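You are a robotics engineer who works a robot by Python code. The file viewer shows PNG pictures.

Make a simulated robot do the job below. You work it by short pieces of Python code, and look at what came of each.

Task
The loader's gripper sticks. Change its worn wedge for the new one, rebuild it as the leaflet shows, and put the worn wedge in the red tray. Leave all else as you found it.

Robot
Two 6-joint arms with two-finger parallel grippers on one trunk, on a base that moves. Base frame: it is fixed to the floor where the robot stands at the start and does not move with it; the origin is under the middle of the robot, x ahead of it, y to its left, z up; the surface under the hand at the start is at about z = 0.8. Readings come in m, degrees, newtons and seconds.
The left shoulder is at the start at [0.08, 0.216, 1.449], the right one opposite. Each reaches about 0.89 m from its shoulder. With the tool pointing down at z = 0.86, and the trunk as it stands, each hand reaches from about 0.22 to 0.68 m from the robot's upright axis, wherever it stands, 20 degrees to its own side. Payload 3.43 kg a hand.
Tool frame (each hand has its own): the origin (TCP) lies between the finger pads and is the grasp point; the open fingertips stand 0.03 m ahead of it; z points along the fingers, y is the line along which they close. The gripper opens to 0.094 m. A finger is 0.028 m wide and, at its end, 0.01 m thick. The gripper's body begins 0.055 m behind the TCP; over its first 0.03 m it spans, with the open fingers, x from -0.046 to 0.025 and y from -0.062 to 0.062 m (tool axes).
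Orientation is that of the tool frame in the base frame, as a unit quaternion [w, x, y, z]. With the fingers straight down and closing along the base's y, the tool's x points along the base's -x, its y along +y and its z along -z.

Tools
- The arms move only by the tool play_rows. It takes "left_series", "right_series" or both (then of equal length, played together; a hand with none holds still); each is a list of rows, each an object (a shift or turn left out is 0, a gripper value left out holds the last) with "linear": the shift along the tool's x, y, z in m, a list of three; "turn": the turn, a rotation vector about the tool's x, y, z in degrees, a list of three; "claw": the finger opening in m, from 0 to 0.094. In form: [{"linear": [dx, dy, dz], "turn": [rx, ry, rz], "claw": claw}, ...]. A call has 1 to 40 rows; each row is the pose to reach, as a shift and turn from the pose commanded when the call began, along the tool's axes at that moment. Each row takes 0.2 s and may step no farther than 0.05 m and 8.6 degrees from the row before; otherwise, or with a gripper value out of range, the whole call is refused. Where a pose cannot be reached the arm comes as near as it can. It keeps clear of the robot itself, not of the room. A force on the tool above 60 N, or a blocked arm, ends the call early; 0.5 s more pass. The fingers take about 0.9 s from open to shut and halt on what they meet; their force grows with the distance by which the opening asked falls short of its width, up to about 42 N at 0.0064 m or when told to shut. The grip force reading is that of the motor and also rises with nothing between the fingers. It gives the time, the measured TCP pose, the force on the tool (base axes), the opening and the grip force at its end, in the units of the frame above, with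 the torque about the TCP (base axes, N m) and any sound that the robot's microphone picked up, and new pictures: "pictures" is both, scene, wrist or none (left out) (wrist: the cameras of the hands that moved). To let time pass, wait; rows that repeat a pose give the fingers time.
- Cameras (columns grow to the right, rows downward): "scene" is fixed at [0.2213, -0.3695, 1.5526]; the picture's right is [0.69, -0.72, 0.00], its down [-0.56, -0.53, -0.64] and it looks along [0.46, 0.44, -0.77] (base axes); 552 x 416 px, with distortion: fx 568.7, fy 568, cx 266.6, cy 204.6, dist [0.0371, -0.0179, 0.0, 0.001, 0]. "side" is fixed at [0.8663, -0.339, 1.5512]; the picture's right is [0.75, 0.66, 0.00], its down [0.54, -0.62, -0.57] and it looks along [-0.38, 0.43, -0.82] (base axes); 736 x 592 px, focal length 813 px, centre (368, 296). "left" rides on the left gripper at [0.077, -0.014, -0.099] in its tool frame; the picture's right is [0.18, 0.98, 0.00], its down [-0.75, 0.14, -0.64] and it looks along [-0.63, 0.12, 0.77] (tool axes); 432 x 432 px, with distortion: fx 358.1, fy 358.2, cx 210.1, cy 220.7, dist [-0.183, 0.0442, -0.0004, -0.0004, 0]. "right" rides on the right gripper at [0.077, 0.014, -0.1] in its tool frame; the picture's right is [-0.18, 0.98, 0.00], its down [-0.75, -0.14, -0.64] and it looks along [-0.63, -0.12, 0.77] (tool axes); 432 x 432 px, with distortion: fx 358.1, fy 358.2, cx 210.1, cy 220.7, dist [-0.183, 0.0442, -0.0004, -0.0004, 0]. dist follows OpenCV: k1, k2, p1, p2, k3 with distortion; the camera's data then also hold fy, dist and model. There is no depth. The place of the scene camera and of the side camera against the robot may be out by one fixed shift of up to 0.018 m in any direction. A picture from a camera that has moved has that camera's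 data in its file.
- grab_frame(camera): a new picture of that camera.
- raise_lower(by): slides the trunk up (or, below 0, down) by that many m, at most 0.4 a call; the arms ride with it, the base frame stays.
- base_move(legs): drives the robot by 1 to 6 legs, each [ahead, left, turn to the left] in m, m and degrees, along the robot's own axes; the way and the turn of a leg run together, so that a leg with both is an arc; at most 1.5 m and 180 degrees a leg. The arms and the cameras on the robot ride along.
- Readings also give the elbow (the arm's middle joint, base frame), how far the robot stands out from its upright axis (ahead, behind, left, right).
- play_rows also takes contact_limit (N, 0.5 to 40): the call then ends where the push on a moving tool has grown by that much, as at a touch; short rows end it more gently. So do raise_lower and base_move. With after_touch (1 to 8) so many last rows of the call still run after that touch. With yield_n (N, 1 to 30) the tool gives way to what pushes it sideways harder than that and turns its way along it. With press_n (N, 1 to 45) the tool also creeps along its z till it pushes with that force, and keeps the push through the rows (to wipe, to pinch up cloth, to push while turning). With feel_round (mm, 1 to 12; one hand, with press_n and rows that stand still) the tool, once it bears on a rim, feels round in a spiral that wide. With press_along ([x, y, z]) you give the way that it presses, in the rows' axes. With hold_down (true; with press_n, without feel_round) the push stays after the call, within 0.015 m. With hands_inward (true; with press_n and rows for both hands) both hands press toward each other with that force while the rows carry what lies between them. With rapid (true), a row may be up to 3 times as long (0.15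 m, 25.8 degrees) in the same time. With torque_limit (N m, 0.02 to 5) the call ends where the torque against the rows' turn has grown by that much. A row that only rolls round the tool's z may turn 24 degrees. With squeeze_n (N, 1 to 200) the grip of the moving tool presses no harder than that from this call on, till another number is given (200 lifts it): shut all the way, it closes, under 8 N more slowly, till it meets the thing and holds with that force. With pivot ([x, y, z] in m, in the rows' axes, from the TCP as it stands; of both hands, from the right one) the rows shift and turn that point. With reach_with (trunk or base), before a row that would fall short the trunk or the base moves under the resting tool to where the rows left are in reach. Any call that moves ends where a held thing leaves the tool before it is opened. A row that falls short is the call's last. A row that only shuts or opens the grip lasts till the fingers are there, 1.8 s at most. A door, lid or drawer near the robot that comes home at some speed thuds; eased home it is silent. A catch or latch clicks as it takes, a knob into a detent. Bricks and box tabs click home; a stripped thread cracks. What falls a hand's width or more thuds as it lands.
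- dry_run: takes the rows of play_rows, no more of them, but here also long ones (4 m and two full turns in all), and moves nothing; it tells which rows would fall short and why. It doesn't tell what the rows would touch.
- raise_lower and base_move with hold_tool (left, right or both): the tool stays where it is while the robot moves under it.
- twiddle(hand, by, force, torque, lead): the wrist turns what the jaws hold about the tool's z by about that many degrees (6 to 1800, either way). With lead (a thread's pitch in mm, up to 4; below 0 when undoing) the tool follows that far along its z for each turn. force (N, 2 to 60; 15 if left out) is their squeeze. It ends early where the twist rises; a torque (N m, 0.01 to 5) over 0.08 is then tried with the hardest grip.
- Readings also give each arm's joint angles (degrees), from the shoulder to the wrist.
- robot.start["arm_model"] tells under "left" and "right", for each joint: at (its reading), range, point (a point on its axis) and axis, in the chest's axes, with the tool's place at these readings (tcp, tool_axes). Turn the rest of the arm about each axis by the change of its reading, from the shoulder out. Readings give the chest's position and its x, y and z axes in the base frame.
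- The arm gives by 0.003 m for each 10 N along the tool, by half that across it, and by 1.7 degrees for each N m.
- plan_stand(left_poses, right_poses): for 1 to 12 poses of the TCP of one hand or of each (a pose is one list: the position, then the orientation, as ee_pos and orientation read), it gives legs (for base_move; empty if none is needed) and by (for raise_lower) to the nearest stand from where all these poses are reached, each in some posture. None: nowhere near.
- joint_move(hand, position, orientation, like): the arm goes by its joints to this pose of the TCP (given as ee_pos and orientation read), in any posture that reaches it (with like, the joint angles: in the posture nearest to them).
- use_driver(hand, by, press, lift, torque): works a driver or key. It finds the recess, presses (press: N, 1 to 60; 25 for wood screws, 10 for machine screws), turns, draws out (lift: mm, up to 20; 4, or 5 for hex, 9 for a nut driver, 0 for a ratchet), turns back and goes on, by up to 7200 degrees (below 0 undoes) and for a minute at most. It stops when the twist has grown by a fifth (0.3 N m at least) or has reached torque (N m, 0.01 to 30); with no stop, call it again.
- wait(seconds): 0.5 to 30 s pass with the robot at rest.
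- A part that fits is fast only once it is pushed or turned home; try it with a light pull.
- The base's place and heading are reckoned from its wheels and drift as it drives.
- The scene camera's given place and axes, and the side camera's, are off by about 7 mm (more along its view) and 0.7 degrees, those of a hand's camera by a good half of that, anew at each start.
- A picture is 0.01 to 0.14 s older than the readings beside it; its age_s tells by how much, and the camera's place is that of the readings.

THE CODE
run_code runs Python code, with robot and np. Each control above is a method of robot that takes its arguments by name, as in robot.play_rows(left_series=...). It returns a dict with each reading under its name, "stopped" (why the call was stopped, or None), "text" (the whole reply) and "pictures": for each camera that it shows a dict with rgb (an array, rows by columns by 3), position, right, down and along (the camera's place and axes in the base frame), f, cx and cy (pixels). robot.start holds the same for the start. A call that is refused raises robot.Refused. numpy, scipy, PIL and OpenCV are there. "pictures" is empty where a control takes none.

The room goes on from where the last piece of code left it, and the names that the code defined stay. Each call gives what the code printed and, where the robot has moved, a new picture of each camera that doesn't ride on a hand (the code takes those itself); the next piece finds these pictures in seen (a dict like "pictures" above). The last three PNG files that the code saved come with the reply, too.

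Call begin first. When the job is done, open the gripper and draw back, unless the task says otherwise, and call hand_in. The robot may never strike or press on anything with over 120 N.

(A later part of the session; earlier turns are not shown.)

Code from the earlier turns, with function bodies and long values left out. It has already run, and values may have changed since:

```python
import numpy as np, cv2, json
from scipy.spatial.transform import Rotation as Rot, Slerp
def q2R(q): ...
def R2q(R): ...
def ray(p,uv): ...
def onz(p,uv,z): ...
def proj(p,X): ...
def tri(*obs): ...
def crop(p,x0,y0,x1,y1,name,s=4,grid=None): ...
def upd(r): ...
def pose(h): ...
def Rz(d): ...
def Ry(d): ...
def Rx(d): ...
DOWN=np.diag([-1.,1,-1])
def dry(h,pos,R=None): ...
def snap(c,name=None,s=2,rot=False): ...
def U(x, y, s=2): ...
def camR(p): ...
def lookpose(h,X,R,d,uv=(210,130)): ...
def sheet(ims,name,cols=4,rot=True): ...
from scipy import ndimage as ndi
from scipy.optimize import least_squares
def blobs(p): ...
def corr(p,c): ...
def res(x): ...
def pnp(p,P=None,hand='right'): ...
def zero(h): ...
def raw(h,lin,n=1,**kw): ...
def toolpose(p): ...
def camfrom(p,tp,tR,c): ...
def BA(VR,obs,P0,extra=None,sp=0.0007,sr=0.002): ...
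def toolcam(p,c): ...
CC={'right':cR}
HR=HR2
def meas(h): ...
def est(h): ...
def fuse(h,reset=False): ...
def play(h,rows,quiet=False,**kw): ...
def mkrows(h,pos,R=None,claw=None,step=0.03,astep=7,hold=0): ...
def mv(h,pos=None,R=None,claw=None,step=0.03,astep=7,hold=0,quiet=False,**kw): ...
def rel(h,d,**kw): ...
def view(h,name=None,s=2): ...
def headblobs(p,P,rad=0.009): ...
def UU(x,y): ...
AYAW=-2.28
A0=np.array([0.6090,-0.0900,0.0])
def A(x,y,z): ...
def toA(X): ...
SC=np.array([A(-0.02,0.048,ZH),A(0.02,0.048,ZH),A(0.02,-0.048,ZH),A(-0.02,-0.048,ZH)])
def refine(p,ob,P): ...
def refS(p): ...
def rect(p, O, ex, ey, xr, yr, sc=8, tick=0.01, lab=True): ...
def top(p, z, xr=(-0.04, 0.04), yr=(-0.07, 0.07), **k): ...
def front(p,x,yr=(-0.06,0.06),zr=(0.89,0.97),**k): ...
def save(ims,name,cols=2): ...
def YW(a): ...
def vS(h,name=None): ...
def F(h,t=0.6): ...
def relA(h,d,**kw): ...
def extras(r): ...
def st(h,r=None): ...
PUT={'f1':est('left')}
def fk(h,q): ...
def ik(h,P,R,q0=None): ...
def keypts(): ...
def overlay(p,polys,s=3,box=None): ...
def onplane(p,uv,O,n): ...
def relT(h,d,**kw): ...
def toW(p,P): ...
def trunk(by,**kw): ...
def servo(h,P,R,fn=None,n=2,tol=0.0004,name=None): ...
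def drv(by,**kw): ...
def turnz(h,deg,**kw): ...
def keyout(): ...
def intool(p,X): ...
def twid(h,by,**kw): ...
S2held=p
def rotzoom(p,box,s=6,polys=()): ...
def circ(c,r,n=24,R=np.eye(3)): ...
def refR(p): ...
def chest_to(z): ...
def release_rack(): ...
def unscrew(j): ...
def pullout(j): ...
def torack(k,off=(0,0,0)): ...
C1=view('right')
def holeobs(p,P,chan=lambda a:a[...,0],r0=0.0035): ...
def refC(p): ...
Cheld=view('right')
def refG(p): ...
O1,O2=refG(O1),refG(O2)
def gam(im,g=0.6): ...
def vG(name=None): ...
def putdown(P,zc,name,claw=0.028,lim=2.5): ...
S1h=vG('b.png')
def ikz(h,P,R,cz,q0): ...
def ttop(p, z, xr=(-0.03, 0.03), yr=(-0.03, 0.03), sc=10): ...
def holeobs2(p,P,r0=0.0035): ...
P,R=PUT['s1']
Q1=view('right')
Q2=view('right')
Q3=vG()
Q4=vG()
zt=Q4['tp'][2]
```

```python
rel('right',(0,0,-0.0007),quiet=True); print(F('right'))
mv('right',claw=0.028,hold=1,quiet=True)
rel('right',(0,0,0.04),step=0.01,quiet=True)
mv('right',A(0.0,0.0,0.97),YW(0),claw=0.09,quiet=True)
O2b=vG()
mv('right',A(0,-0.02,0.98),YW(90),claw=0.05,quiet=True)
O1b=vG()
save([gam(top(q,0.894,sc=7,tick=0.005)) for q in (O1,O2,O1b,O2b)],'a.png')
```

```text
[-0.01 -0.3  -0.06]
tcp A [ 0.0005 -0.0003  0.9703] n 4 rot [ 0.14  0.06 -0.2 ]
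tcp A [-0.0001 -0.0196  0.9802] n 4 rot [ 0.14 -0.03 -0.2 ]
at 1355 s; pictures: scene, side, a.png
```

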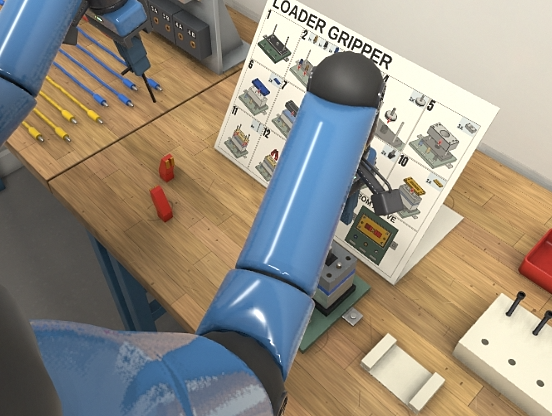

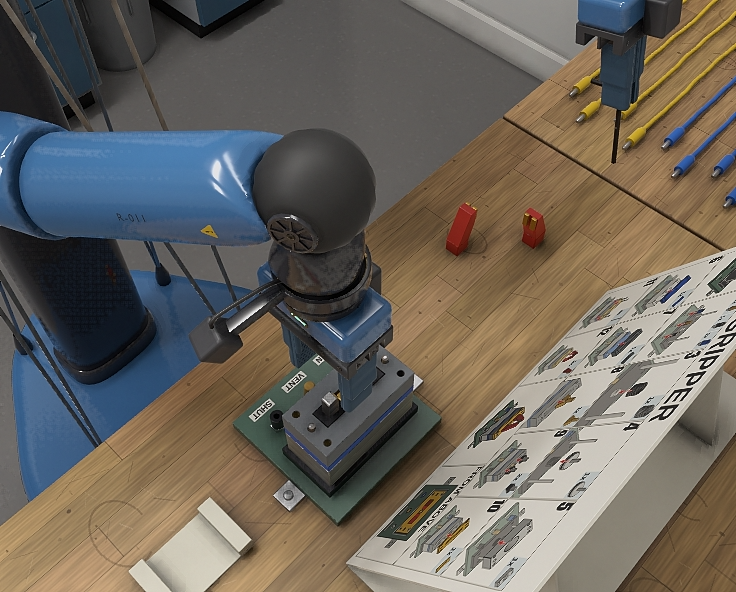

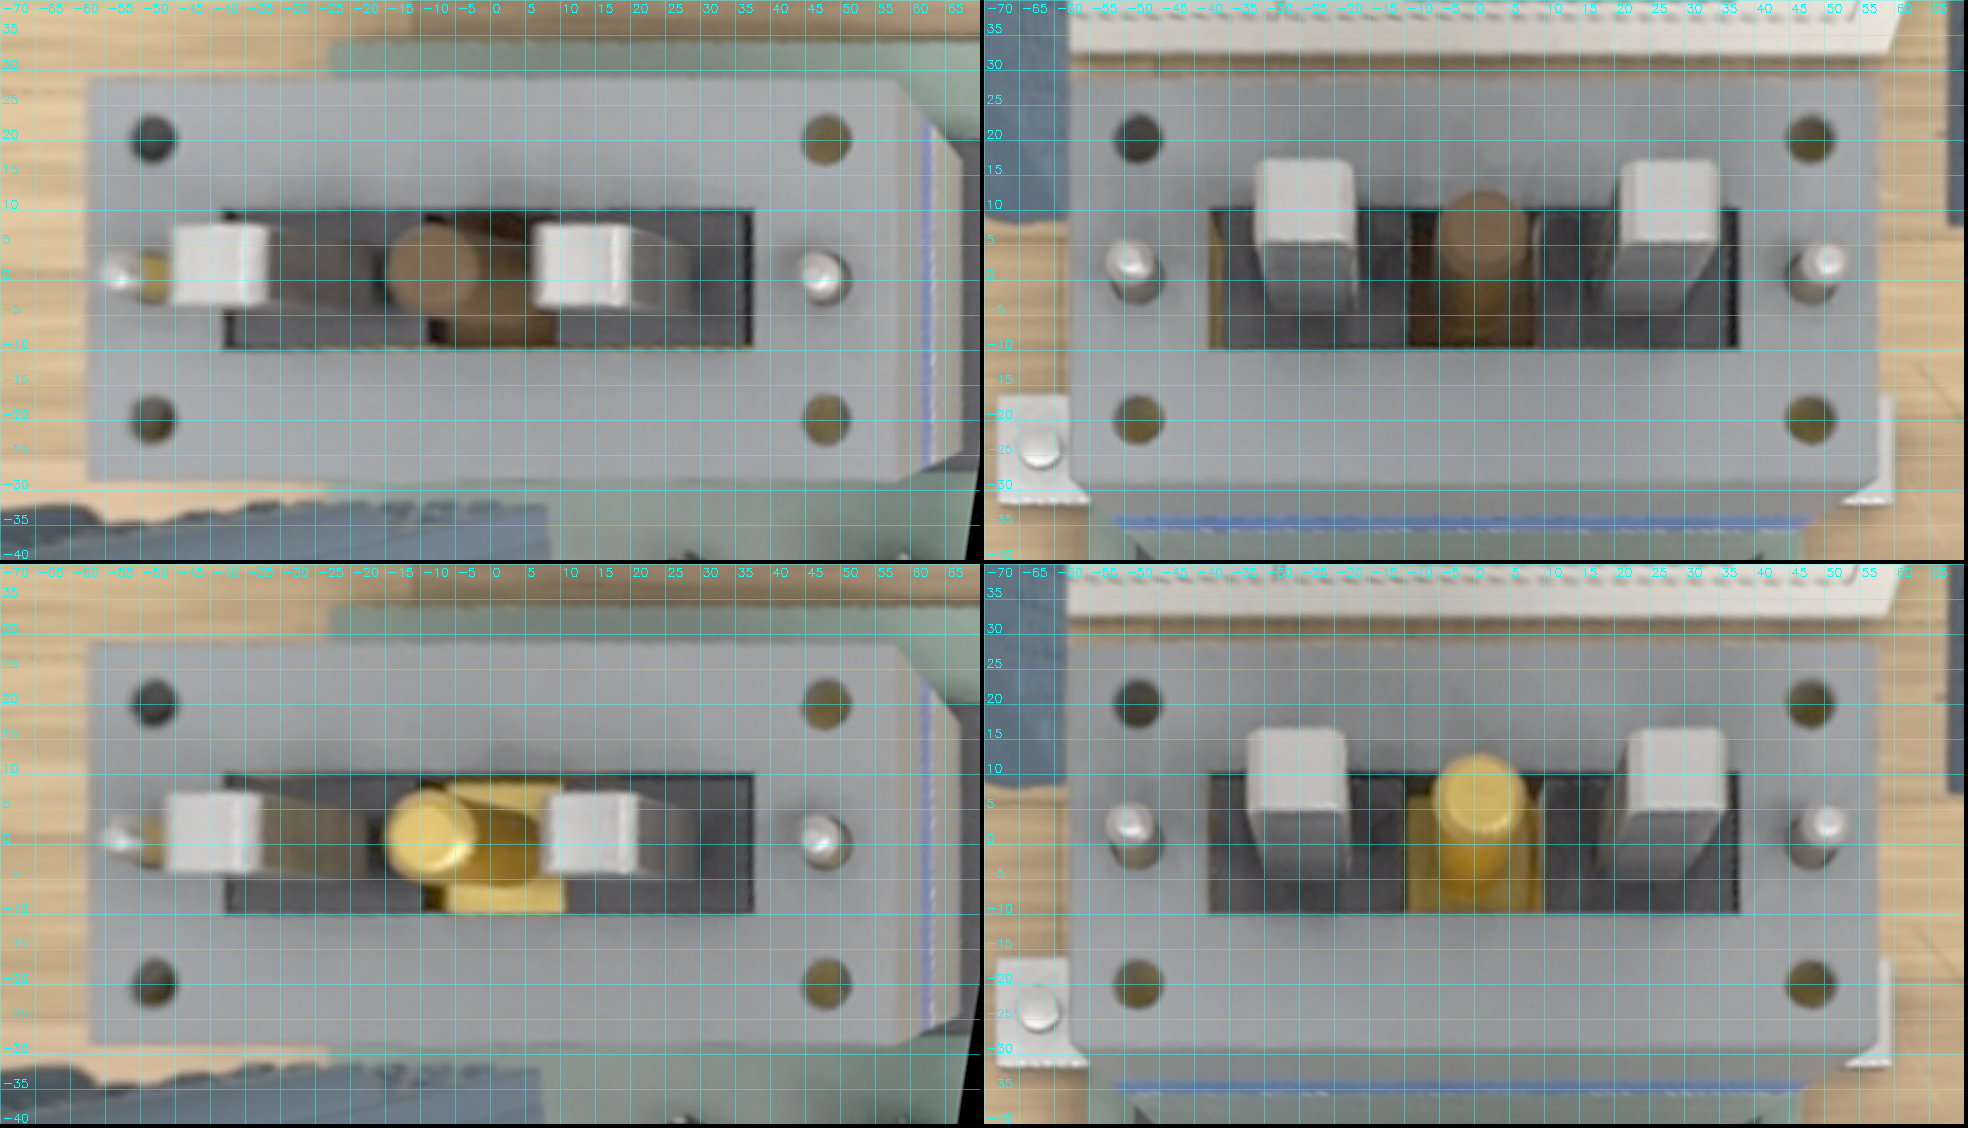

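```python
mv('right',A(0,0,0.96),YW(0),claw=0.064,quiet=True)
p=servo('right',A(0,0,0.952),YW(0),fn=refG,n=1); print(p['nob'])
r=rel('right',(0,0,-0.024),step=0.003,contact_limit=2.5); assert not r['stopped']
p=vG()
e=toA(p['tp'])[1]
if abs(e)>0.0003: relA('right',(0,-e,0),quiet=True); p=vG()
mv('right',claw=0.0572,hold=2); print(F('right'))
mv('right',claw=0.064,hold=1,quiet=True)
rel('right',(0,0,0.03),step=0.006,quiet=True)
mv('right',A(0.0,0.0,0.97),YW(0),claw=0.09,quiet=True)
O2b=vG()
save([gam(top(q,0.917,sc=7,tick=0.005)) for q in (O2,O2b)],'a.png',1)
```

```text
servo err [-0.496   0.0656  0.005 ] iters 1
2
right p [ 0.6077 -0.0901  0.9271] est [ 0.6075 -0.0901  0.9282] ypr [-2.4  0.   0.1] F [-0.1, 0.4, -0.8] T [0.02, 0.03, -0.01] w 0.0643 gf 0.1 stop 
tcp A [-0.0004 -0.0001  0.9282] n 2 rot [ 0.1  -0.01 -0.13]
right p [ 0.6083 -0.0898  0.9282] est [ 0.6076 -0.09    0.9282] ypr [-2.4  0.   0.1] F [0.02, 0.21, 0.02] T [0.0, -0.03, 0.03] w 0.0573 gf 0.4 stop 
[0.29 0.39 0.  ]
tcp A [0.0002 0.001  0.9707] n 4 rot [ 0.08 -0.02 -0.14]
at 1369 s; pictures: scene, side, a.png
```

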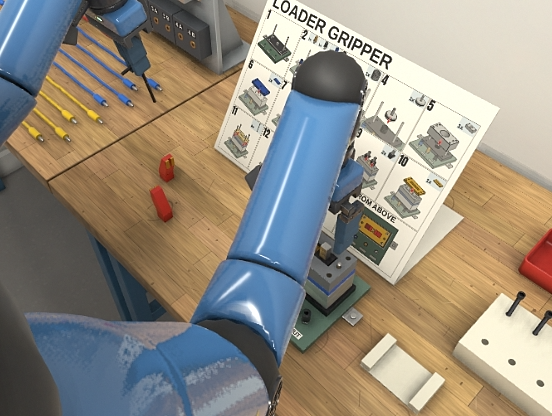

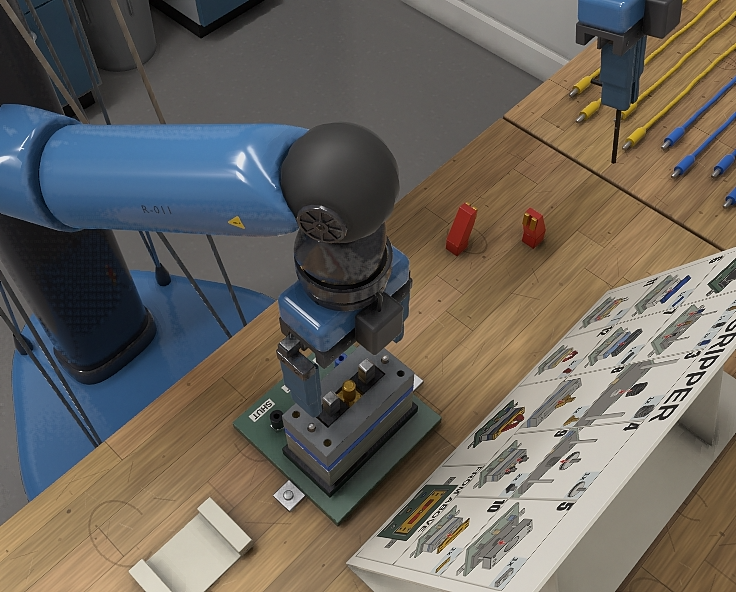

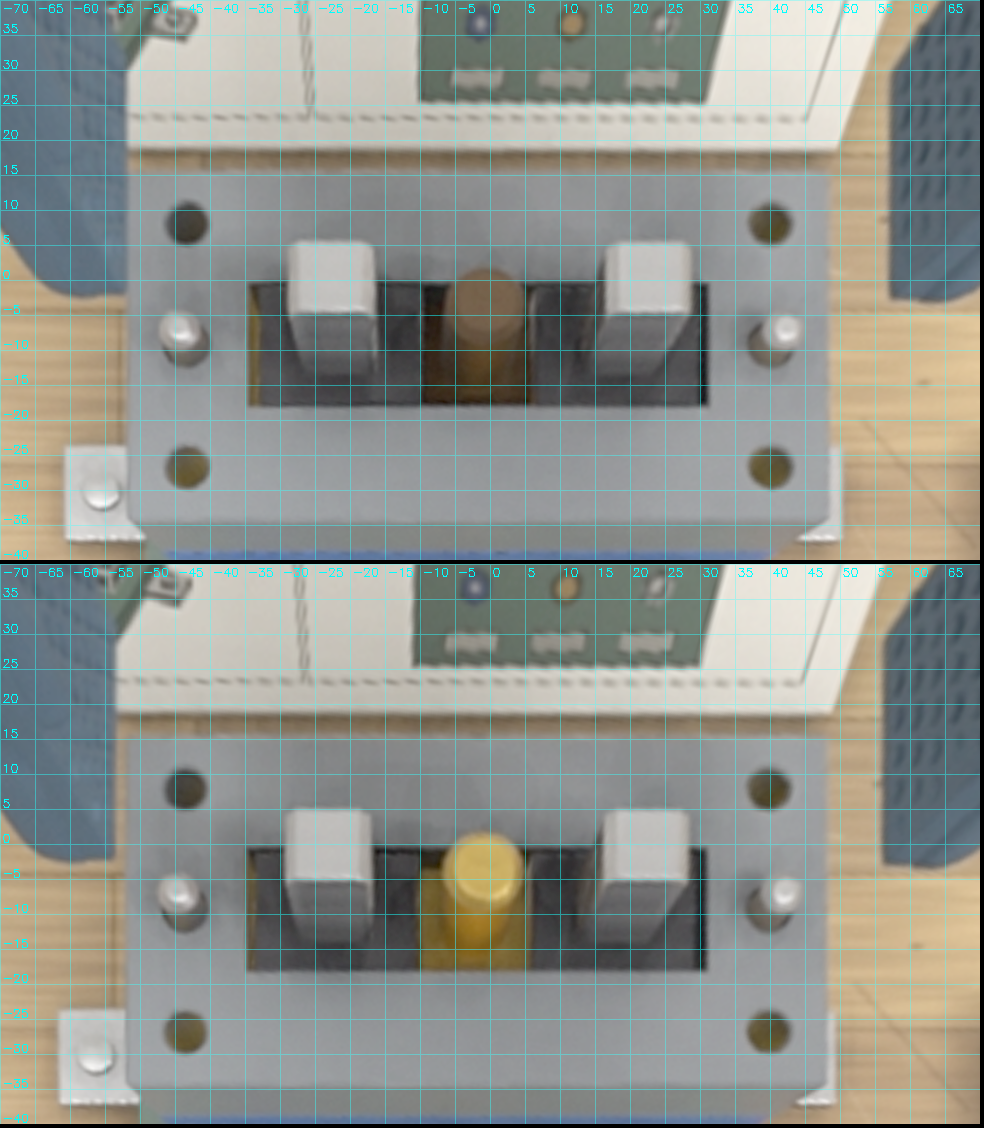

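```python
mv('right',[0.58,-0.27,0.97],YW(90),claw=0.076,quiet=True)
P,R=PUT['cover']
mv('right',P+[0,0,0.06],YW(90),quiet=True)
mv('right',P*[1,1,0]+[0,0,0.8327],step=0.005,contact_limit=3)
Q1=view('right')
mv('right',claw=0.0,hold=1,squeeze_n=35)
rel('right',(0,0,0.04),step=0.008,quiet=True)
mv('right',[0.57,-0.33,0.96],step=0.015,quiet=True)
mv('right',A(0,0,0.965),YW(90),step=0.015,quiet=True)
mv('right',A(0,0,0.955),YW(90),step=0.003)
Q3=view('right','b.png'); zt=Q3['tp'][2]; print(toA(Q3['tp']))
save([ttop(q,0.0227,xr=(-0.062,0.062),yr=(-0.035,0.035),sc=7) for q in (Q3,Cheld)]+[ttop(Q3,zt-0.917,xr=(-0.062,0.062),yr=(-0.035,0.035),sc=7)],'a.png',3)
```

```text
right p [ 0.5553 -0.4301  0.8343] est [ 0.5553 -0.4294  0.8329] ypr [87.7 -0.1 -0.1] F [0.4, -0.4, 0.5] T [0.01, 0.01, 0.0] w 0.0761 gf 0.0 stop 
right p [ 0.5551 -0.4298  0.8345] est [ 0.5553 -0.4294  0.8331] ypr [87.7 -0.1  0.1] F [0.1, -0.19, 0.29] T [0.0, -0.03, 0.0] w 0.0571 gf 32.8 stop 
right p [ 0.608  -0.0905  0.9545] est [ 0.6089 -0.0901  0.9549] ypr [87.7 -0.2  0. ] F [-0.4, 0.1, -0.9] T [-0.04, 0.04, -0.02] w 0.0571 gf 32.3 stop 
[-0.0007 -0.0002  0.9547]
at 1388 s; pictures: scene, side, b.png, a.png
```

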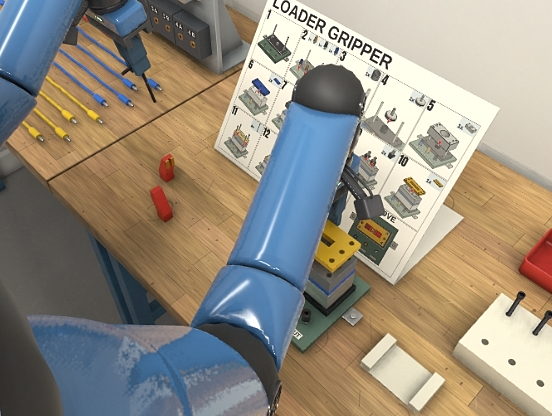

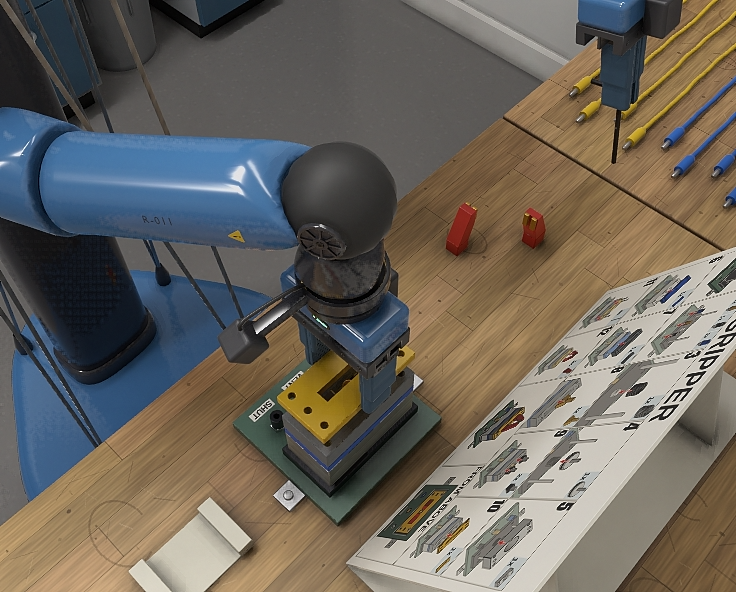

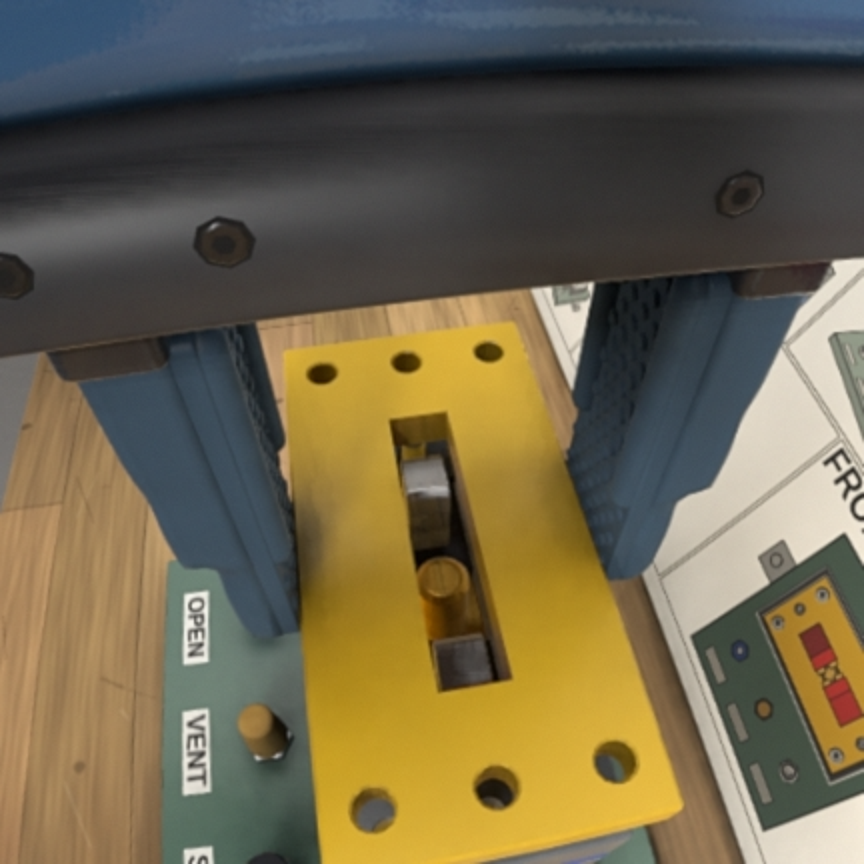

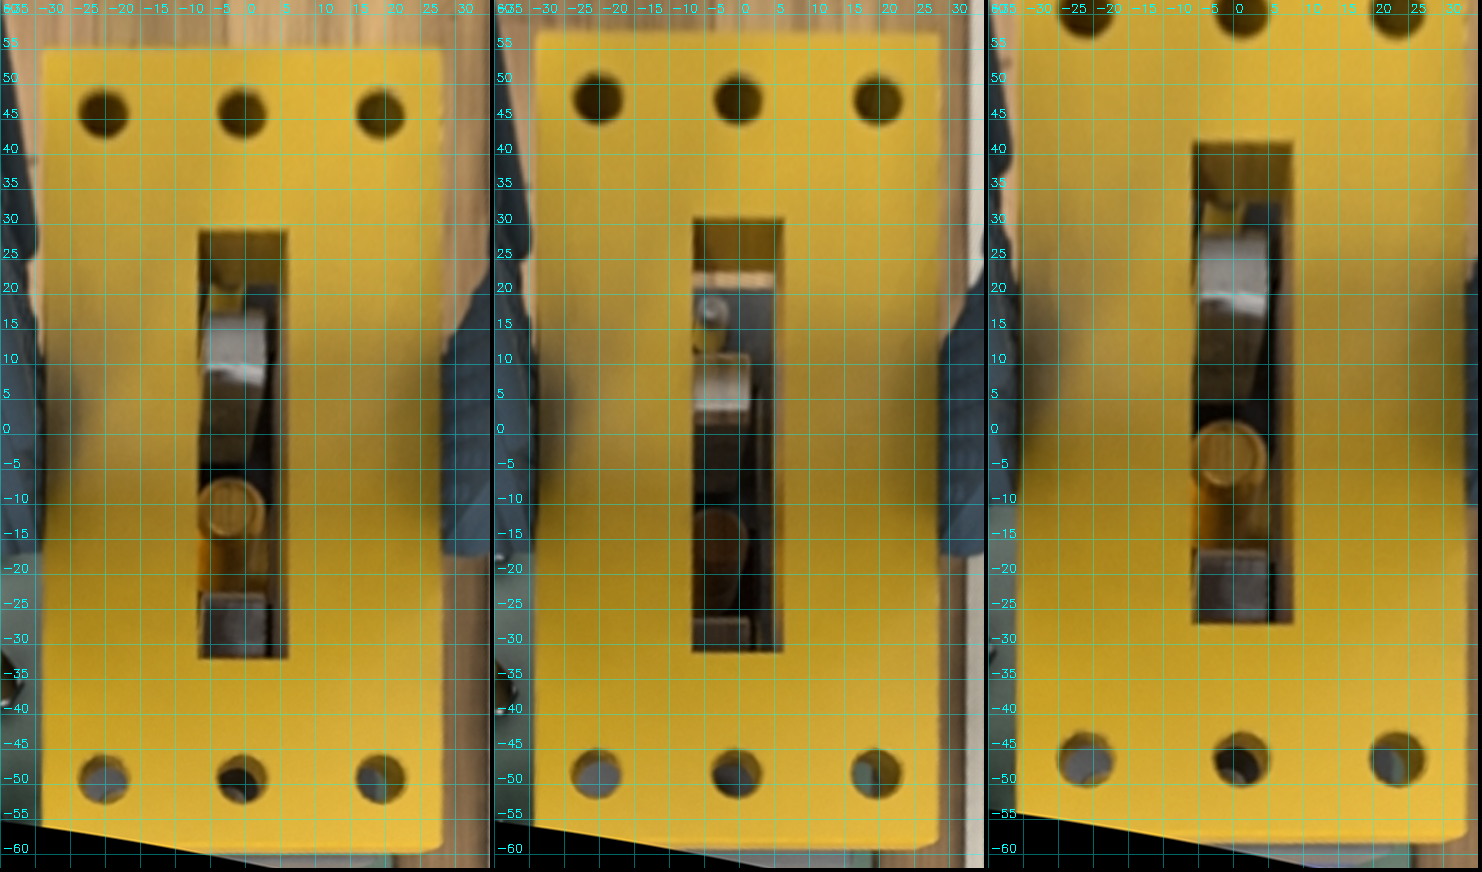

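```python
def coverintool(p,z0=0.0235):
    q=toolcam(p,CC['right']); P0=np.array([[x,y,0] for x in(-0.048,0.048) for y in(-0.02,0,0.02)])
    ob=holeobs(q,P0+[0,0,z0],chan=lambda a:a[...,0]-0.7*a[...,2]+0)
    def f(x): return (proj(q,(P0@Rz(x[3]).T+x[:3])[[o[0] for o in ob]])-np.array([o[1:] for o in ob])).ravel()
    s=least_squares(f,[0,0,z0,0],x_scale=[1e-3,1e-3,1e-3,1]); print(len(ob),s.x,np.std(s.fun)); return s.x
c0=coverintool(Cheld); c1=coverintool(Q3)
d=est('right')[1]@np.r_[c1[:2],0]; print(toA(A0+d))
```

```text
6 [0.0006 0.0004 0.0225 0.1288] 0.22157308141478457
6 [ 0.0011  0.0004  0.024  -0.0188] 0.10055210729797437
[-0.0004 -0.0011 -0.    ]
at 1388 s; pictures: none, as the robot has not moved
```

```python
relA('right',(0.0003,0.0012,0),quiet=True)
r=rel('right',(0,0,-0.031),step=0.001,contact_limit=5)
print(F('right'))
Q4=view('right','a.png'); print(toA(Q4['tp'])); c2=coverintool(Q4)
```

```text
right p [ 0.6095 -0.0899  0.9289] est [ 0.6095 -0.0899  0.9289] ypr [87.7 -0.2  0. ] F [-0.1, -0.7, -1.3] T [0.0, -0.01, -0.03] w 0.0571 gf 33.0 stop stopped in row 30 (right hand): the force on the tool changed by as much as was asked; the
[ 0.02 -0.33 -1.17]
[0.0011 0.0006 0.9281]
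6 [ 0.0011  0.0004  0.024  -0.0112] 0.09737478229571889
at 1396 s; pictures: scene, side, a.png
```

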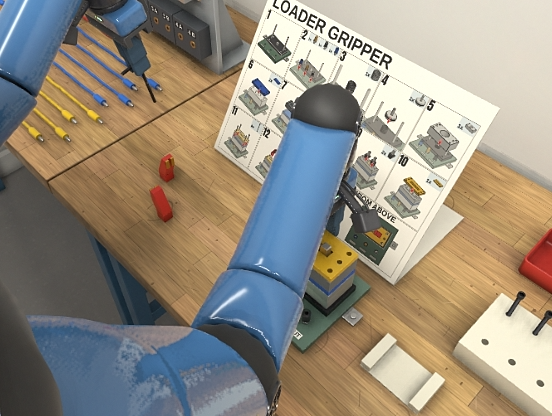

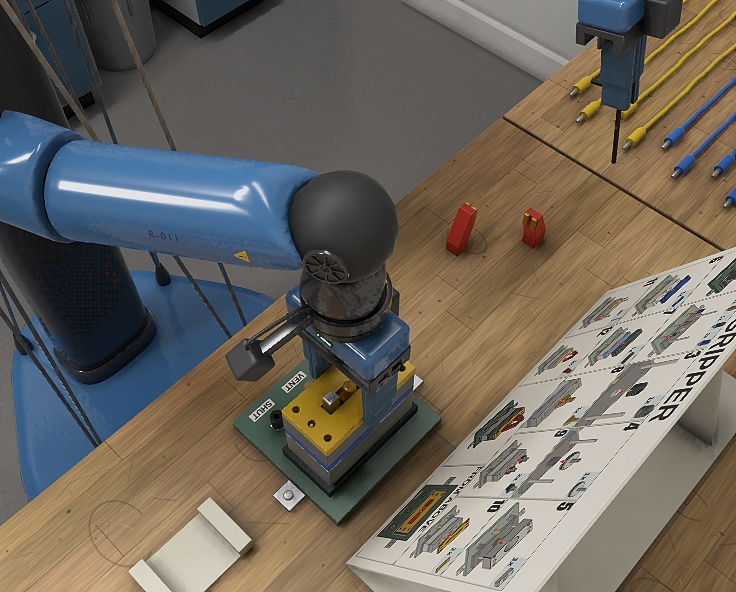

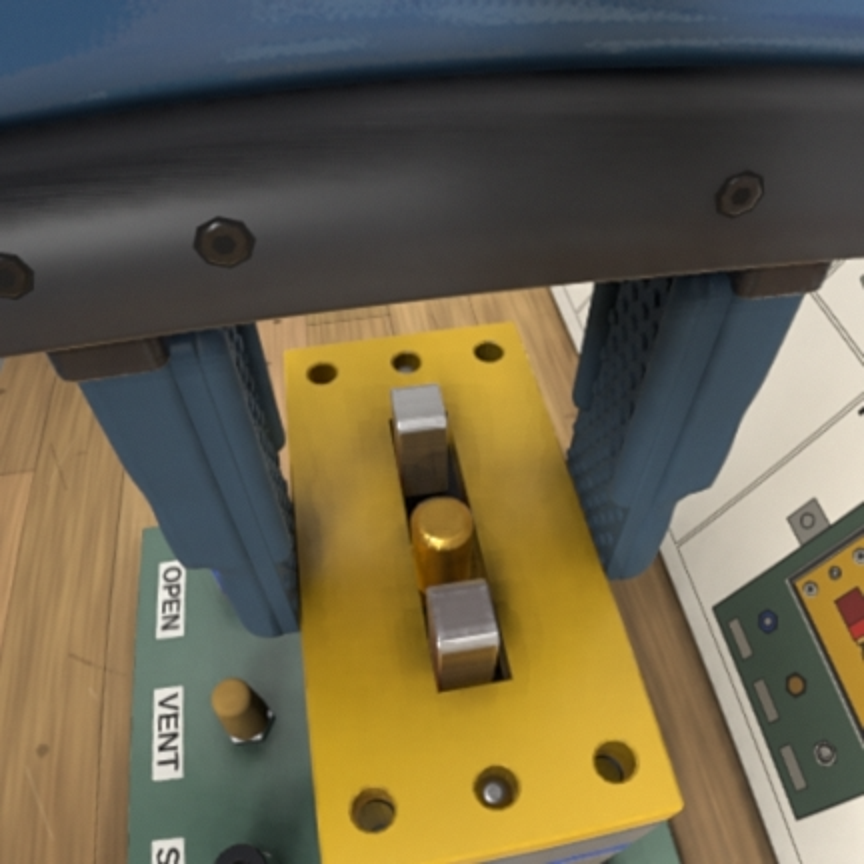

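```python
for i in range(3):
    rel('right',(0,0,-0.0007),quiet=True); f=F('right'); print(f,pose('right')[0])
    if f[2]>2: break
rel('right',(0,0,0.0005),quiet=True)
mv('right',claw=0.076,hold=1,quiet=True)
rel('right',(0,0,0.04),step=0.008,quiet=True)
mv('right',A(-0.04,0,0.98),Ry(-25)@YW(0),claw=0.085,quiet=True)
C1b=view('right')
save([front(refC(q),-0.029,zr=(0.855,0.925),yr=(-0.07,0.07),sc=7,tick=0.005) for q in (C1,C1b)],'c.png',1)
def fetch(k):
    mv('right',[0.66,-0.27,0.99],YW(0),claw=0.022,quiet=True)
    chest_to(1.44)
    mv('right',HR[k]+[0,0,0.135],quiet=True)
    mv('right',HR[k]+[0,0,0.10],step=0.015,quiet=True)
    r=mv('right',HR[k]+[0,0,0.0775],step=0.004,contact_limit=3,quiet=True); assert not r['stopped']
    a=refR(view('right')); print(a['tp']-HR[k],a['nob'])
    mv('right',claw=0.0,hold=1,squeeze_n=20)
    r=rel('right',(0,0,0.05),step=0.004,contact_limit=5,quiet=True); assert not r['stopped']
    b=view('right')
    mv('right',[0.69,HR[k][1],0.99],step=0.015,quiet=True)
    chest_to(1.48)
    mv('right',[0.66,-0.26,1.04],step=0.02,quiet=True)
    return a,b
def overhole(j,z=1.022):
    c=toA(SC[j])[:2]
    mv('right',A(*c,1.04),YW(0),step=0.02,quiet=True)
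    mv('right',A(*c,z),step=0.005,quiet=True)
    return holeview(j)
def holeview(j):
    p=refC(view('right')); print('tcp-hole',toA(p['tp'])-toA(SC[j])*[1,1,0],p['nob'])
    zt=p['tp'][2]
    save([ttop(p,z,xr=(-0.012,0.015),yr=(-0.012,0.012),sc=22) for z in (0.1115,zt-0.9037)]+[rotzoom(p,(170,240,280,380),4)],'a.png',3)
    return p
a,b=fetch(0)
sheet([a,b],'b.png',2)
p=overhole(2)
```

```text
[ 0.62 -2.02  0.5 ] [ 0.6094 -0.0899  0.9288]
[-0.41 -1.94  2.94] [ 0.6095 -0.0899  0.9288]
[] [-0.771, 0.069] [0.0896, -0.0712, 1.443]
[ 0.0009 -0.0004  0.078 ] 1
right p [ 0.7406 -0.3399  0.9187] est [ 0.7404 -0.34    0.9179] ypr [-2.2  0.1 -0. ] F [0.04, 0.14, 0.05] T [0.02, -0.03, 0.0] w 0.0086 gf 30.0 stop 
[] [-0.808, 0.032] [0.0908, -0.0727, 1.477]
tcp-hole [ 0.001  -0.0007  1.021 ] 4
at 1425 s; pictures: scene, side, c.png, b.png, a.png
```

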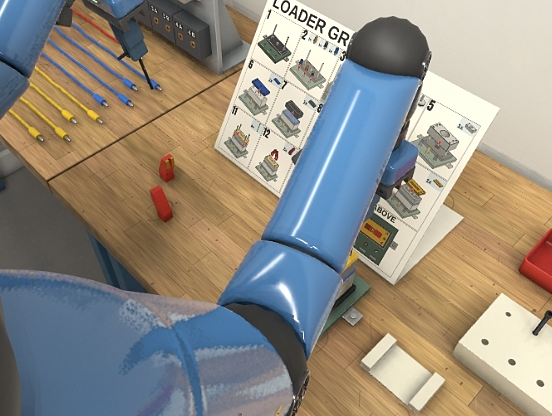

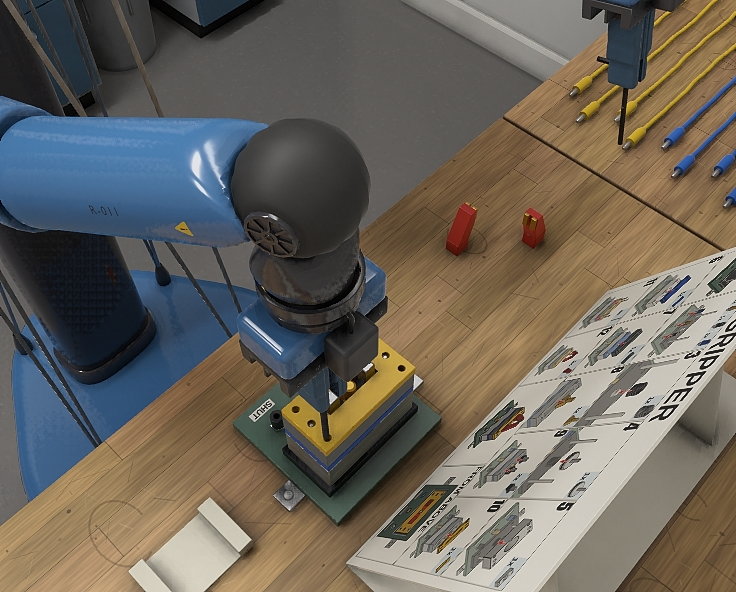

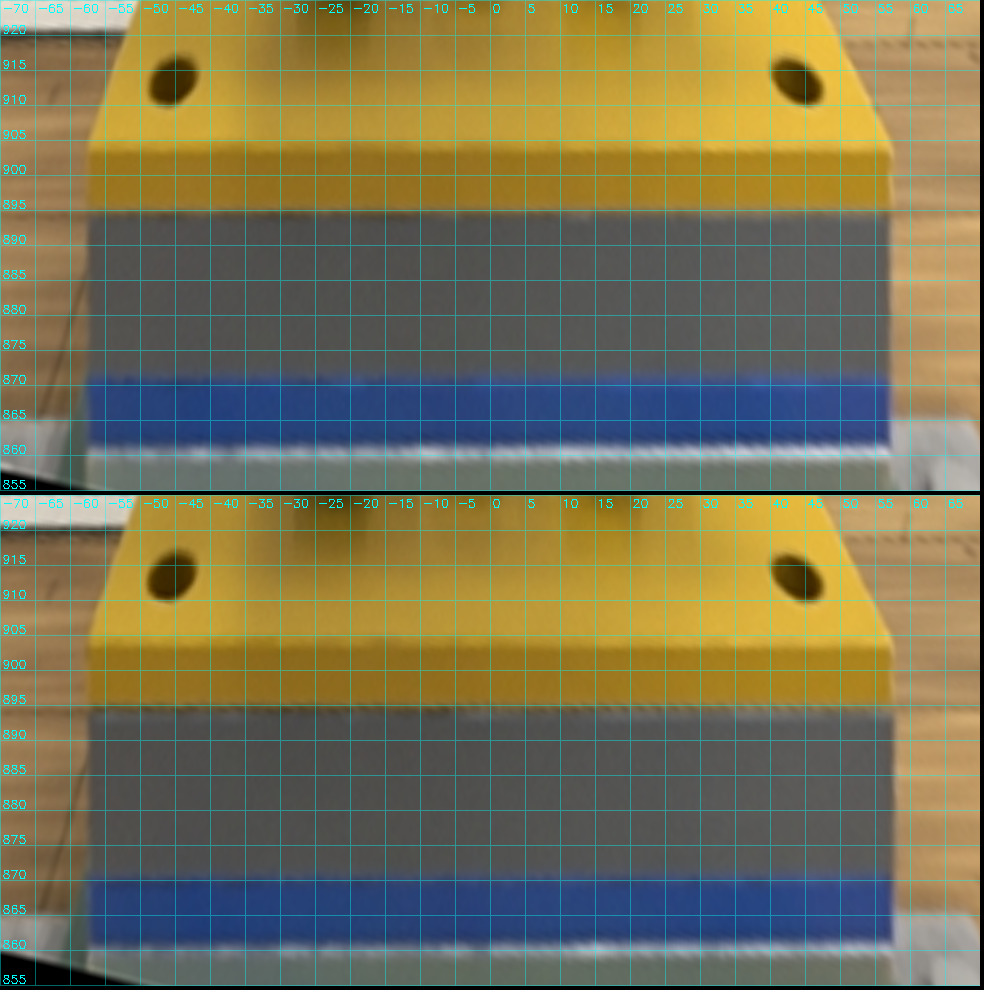

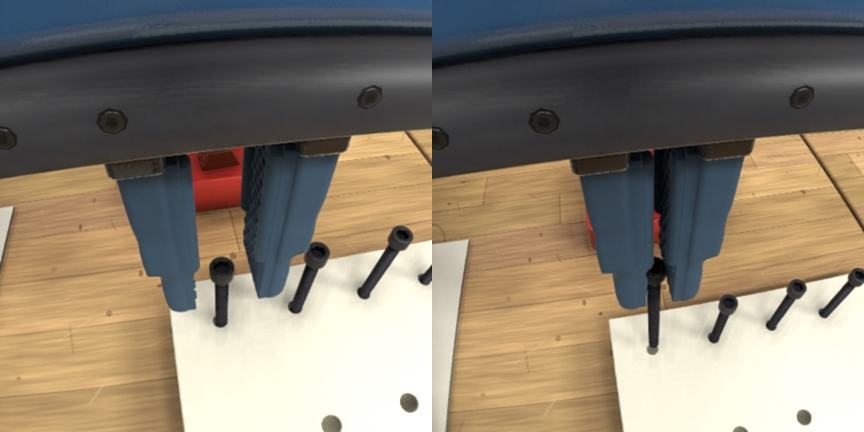

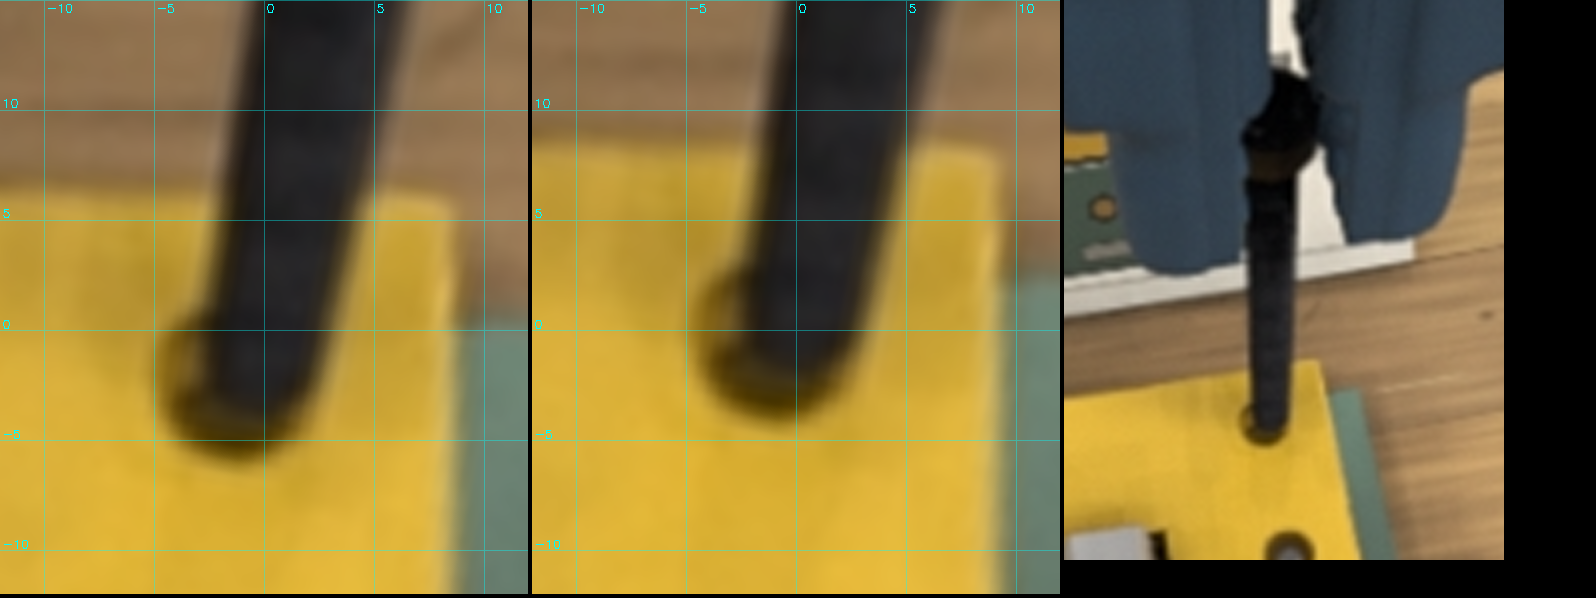

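```python
def tipxy(p,z):
    sc=20; q=toolcam(p,CC[p['hand']])
    im=rect(q,[0,0,z],[0,-1,0],[-1,0,0],(-0.01,0.01),(-0.01,0.008),sc=sc,tick=1,lab=False)[...,0].astype(float)
    im=ndi.median_filter(im,5); bg=np.percentile(im,70); fg=np.percentile(im,8); m=im<(bg+fg)/2
    lab,n=ndi.label(m); m=lab==np.argmax(np.bincount(lab[:20].ravel())[1:])+1
    ys,xs=np.nonzero(m); yb=ys.max(); yc=yb-int(2.7*sc); row=np.nonzero(m[yc])[0]
    return np.array([-(0.008-yc/sc/1000),-(-0.01+row.mean()/sc/1000)]),len(row)/sc
print('ref',tipxy(S2held,0.114))
mv('right',A(0.008,-0.038,1.035),step=0.005,quiet=True)
t=view('right'); tip,w=tipxy(t,0.112); print(tip,w)
save([ttop(t,0.112,xr=(-0.012,0.015),yr=(-0.012,0.012),sc=22),ttop(S2held,0.114,xr=(-0.012,0.015),yr=(-0.012,0.012),sc=22)],'b.png')
```

```text
ref (array([0.0066, 0.0009]), 5.6)
[ 0.0009 -0.    ] 5.6
at 1427 s; pictures: scene, side, b.png
```

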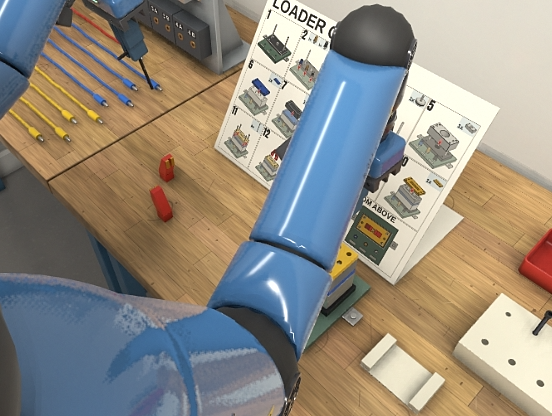

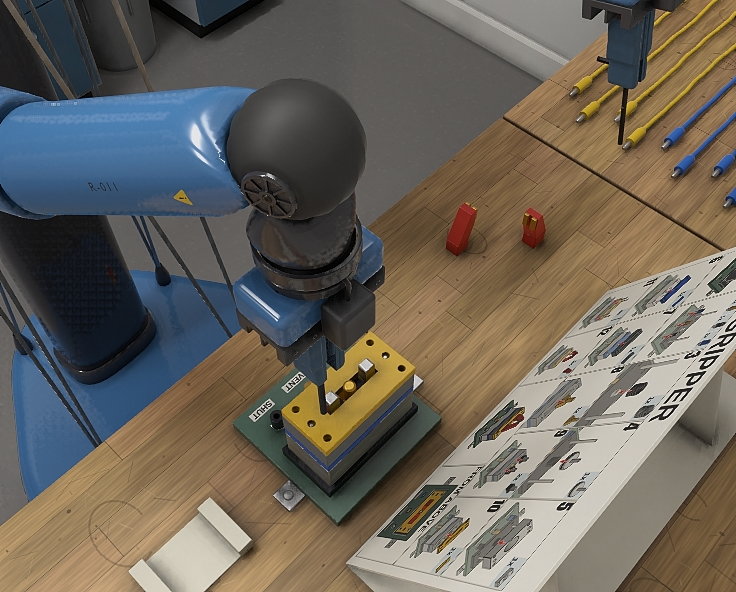

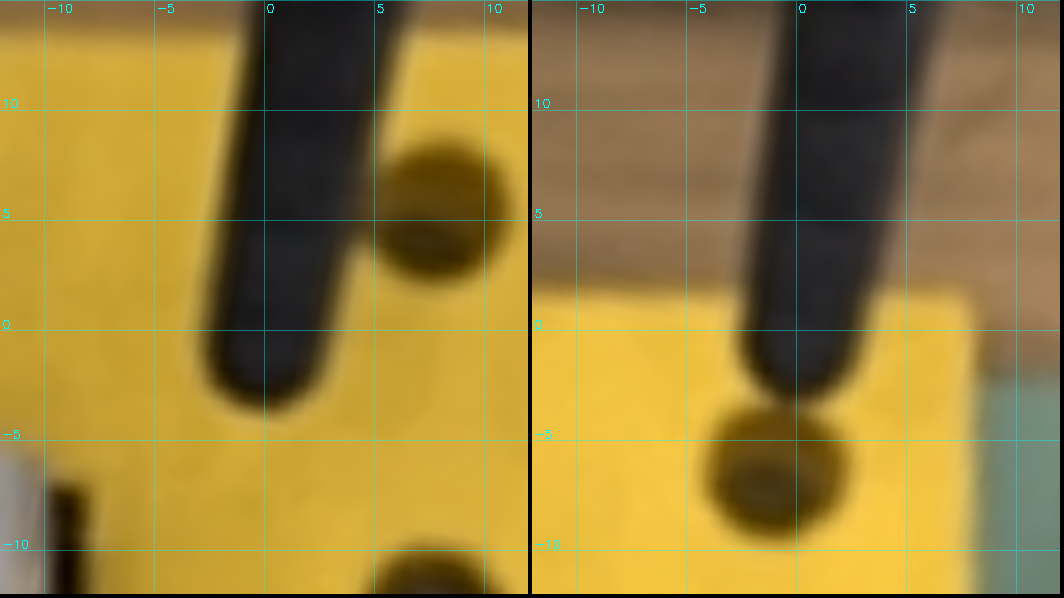

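```python
def insert(j,tip):
    c=toA(SC[j])[:2]+np.array([tip[0]-0.0004,-tip[1]])
    p=servo('right',A(*c,1.021),YW(0),fn=refC,n=2,tol=0.00035)
    r=rel('right',(0,0,-0.02),step=0.001,contact_limit=2.5)
    if r['stopped']: print('EARLY'); return False
    mv('right',claw=0.0,squeeze_n=12,quiet=True)
    c0=toA(est('right')[0])
    r=rel('right',(0,0,-0.068),step=0.002,contact_limit=4)
    print(F('right'))
    return pose('right')[0][2]<0.943
ok=insert(2,tip); print(ok)
p=view('right','a.png')
```

```text
servo err [-0.2707 -0.0908 -0.5531] iters 1
right p [ 0.6262 -0.1392  1.0001] est [ 0.6275 -0.1379  1.0007] ypr [-2.2  0.2 -0. ] F [-0.4, 0.0, -0.1] T [0.02, 0.0, 0.04] w 0.0086 gf 29.7 stop 
right p [ 0.6269 -0.1395  0.9366] est [ 0.6269 -0.1395  0.9366] ypr [-2.2  0.1 -0. ] F [0.1, -0.7, 0.2] T [-0.04, -0.02, 0.0] w 0.0085 gf 29.6 stop stopped in row 35 (right hand): the force on the tool changed by as much as was asked; the
[ 0.66 -1.51  1.12]
True
at 1442 s; pictures: scene, side, a.png
```

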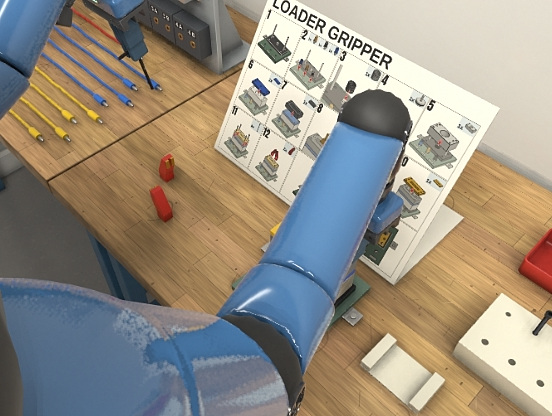

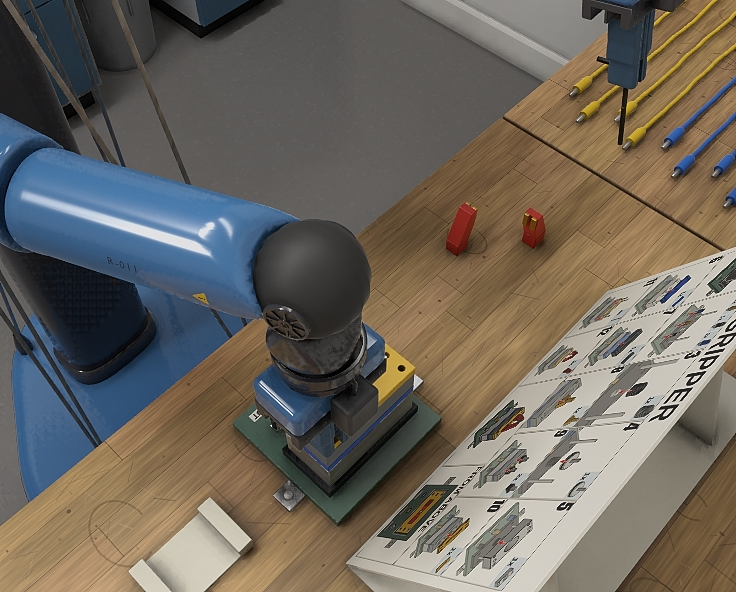

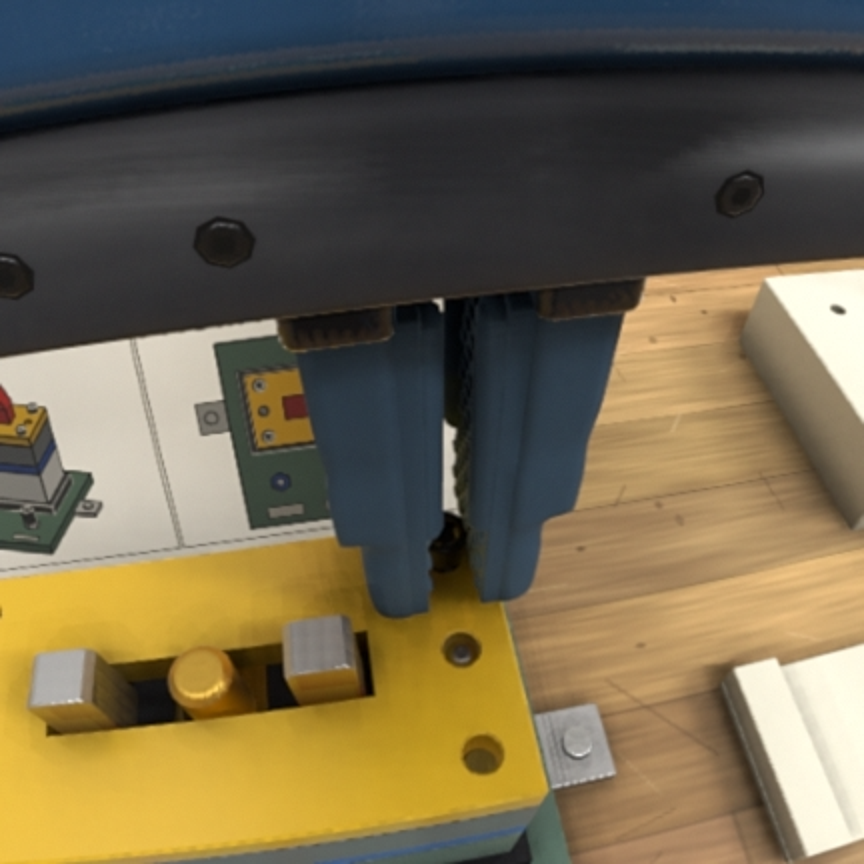

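```python
def runin(j,z,by=1080):
    c=toA(SC[j])[:2]
    mv('right',claw=0.017,hold=1,quiet=True)
    p,R=est('right'); yaw=Rot.from_matrix(R@DOWN.T).as_euler('ZYX',degrees=True)[0]-AYAW
    if yaw<-140: yaw+=360
    mv('right',A(*c,z),YW((yaw+100)/2),quiet=True)
    mv('right',A(*c,z),YW(100),quiet=True)
    return twid('right',by,force=12,lead=1.0)
r=runin(2,0.939)
p=view('right','a.png')
```

```text
right p [ 0.6273 -0.1382  0.9366] est [ 0.6273 -0.1382  0.9366] ypr [-83.2   0.3  -0.2] F [-0.37, 0.06, -0.4] T [0.0, -0.02, 0.01] w 0.0173 gf 0.2 stop 
None ['fingers rolled: 1080.0', 'strokes: 7']
at 1505 s; pictures: scene, side, a.png
```

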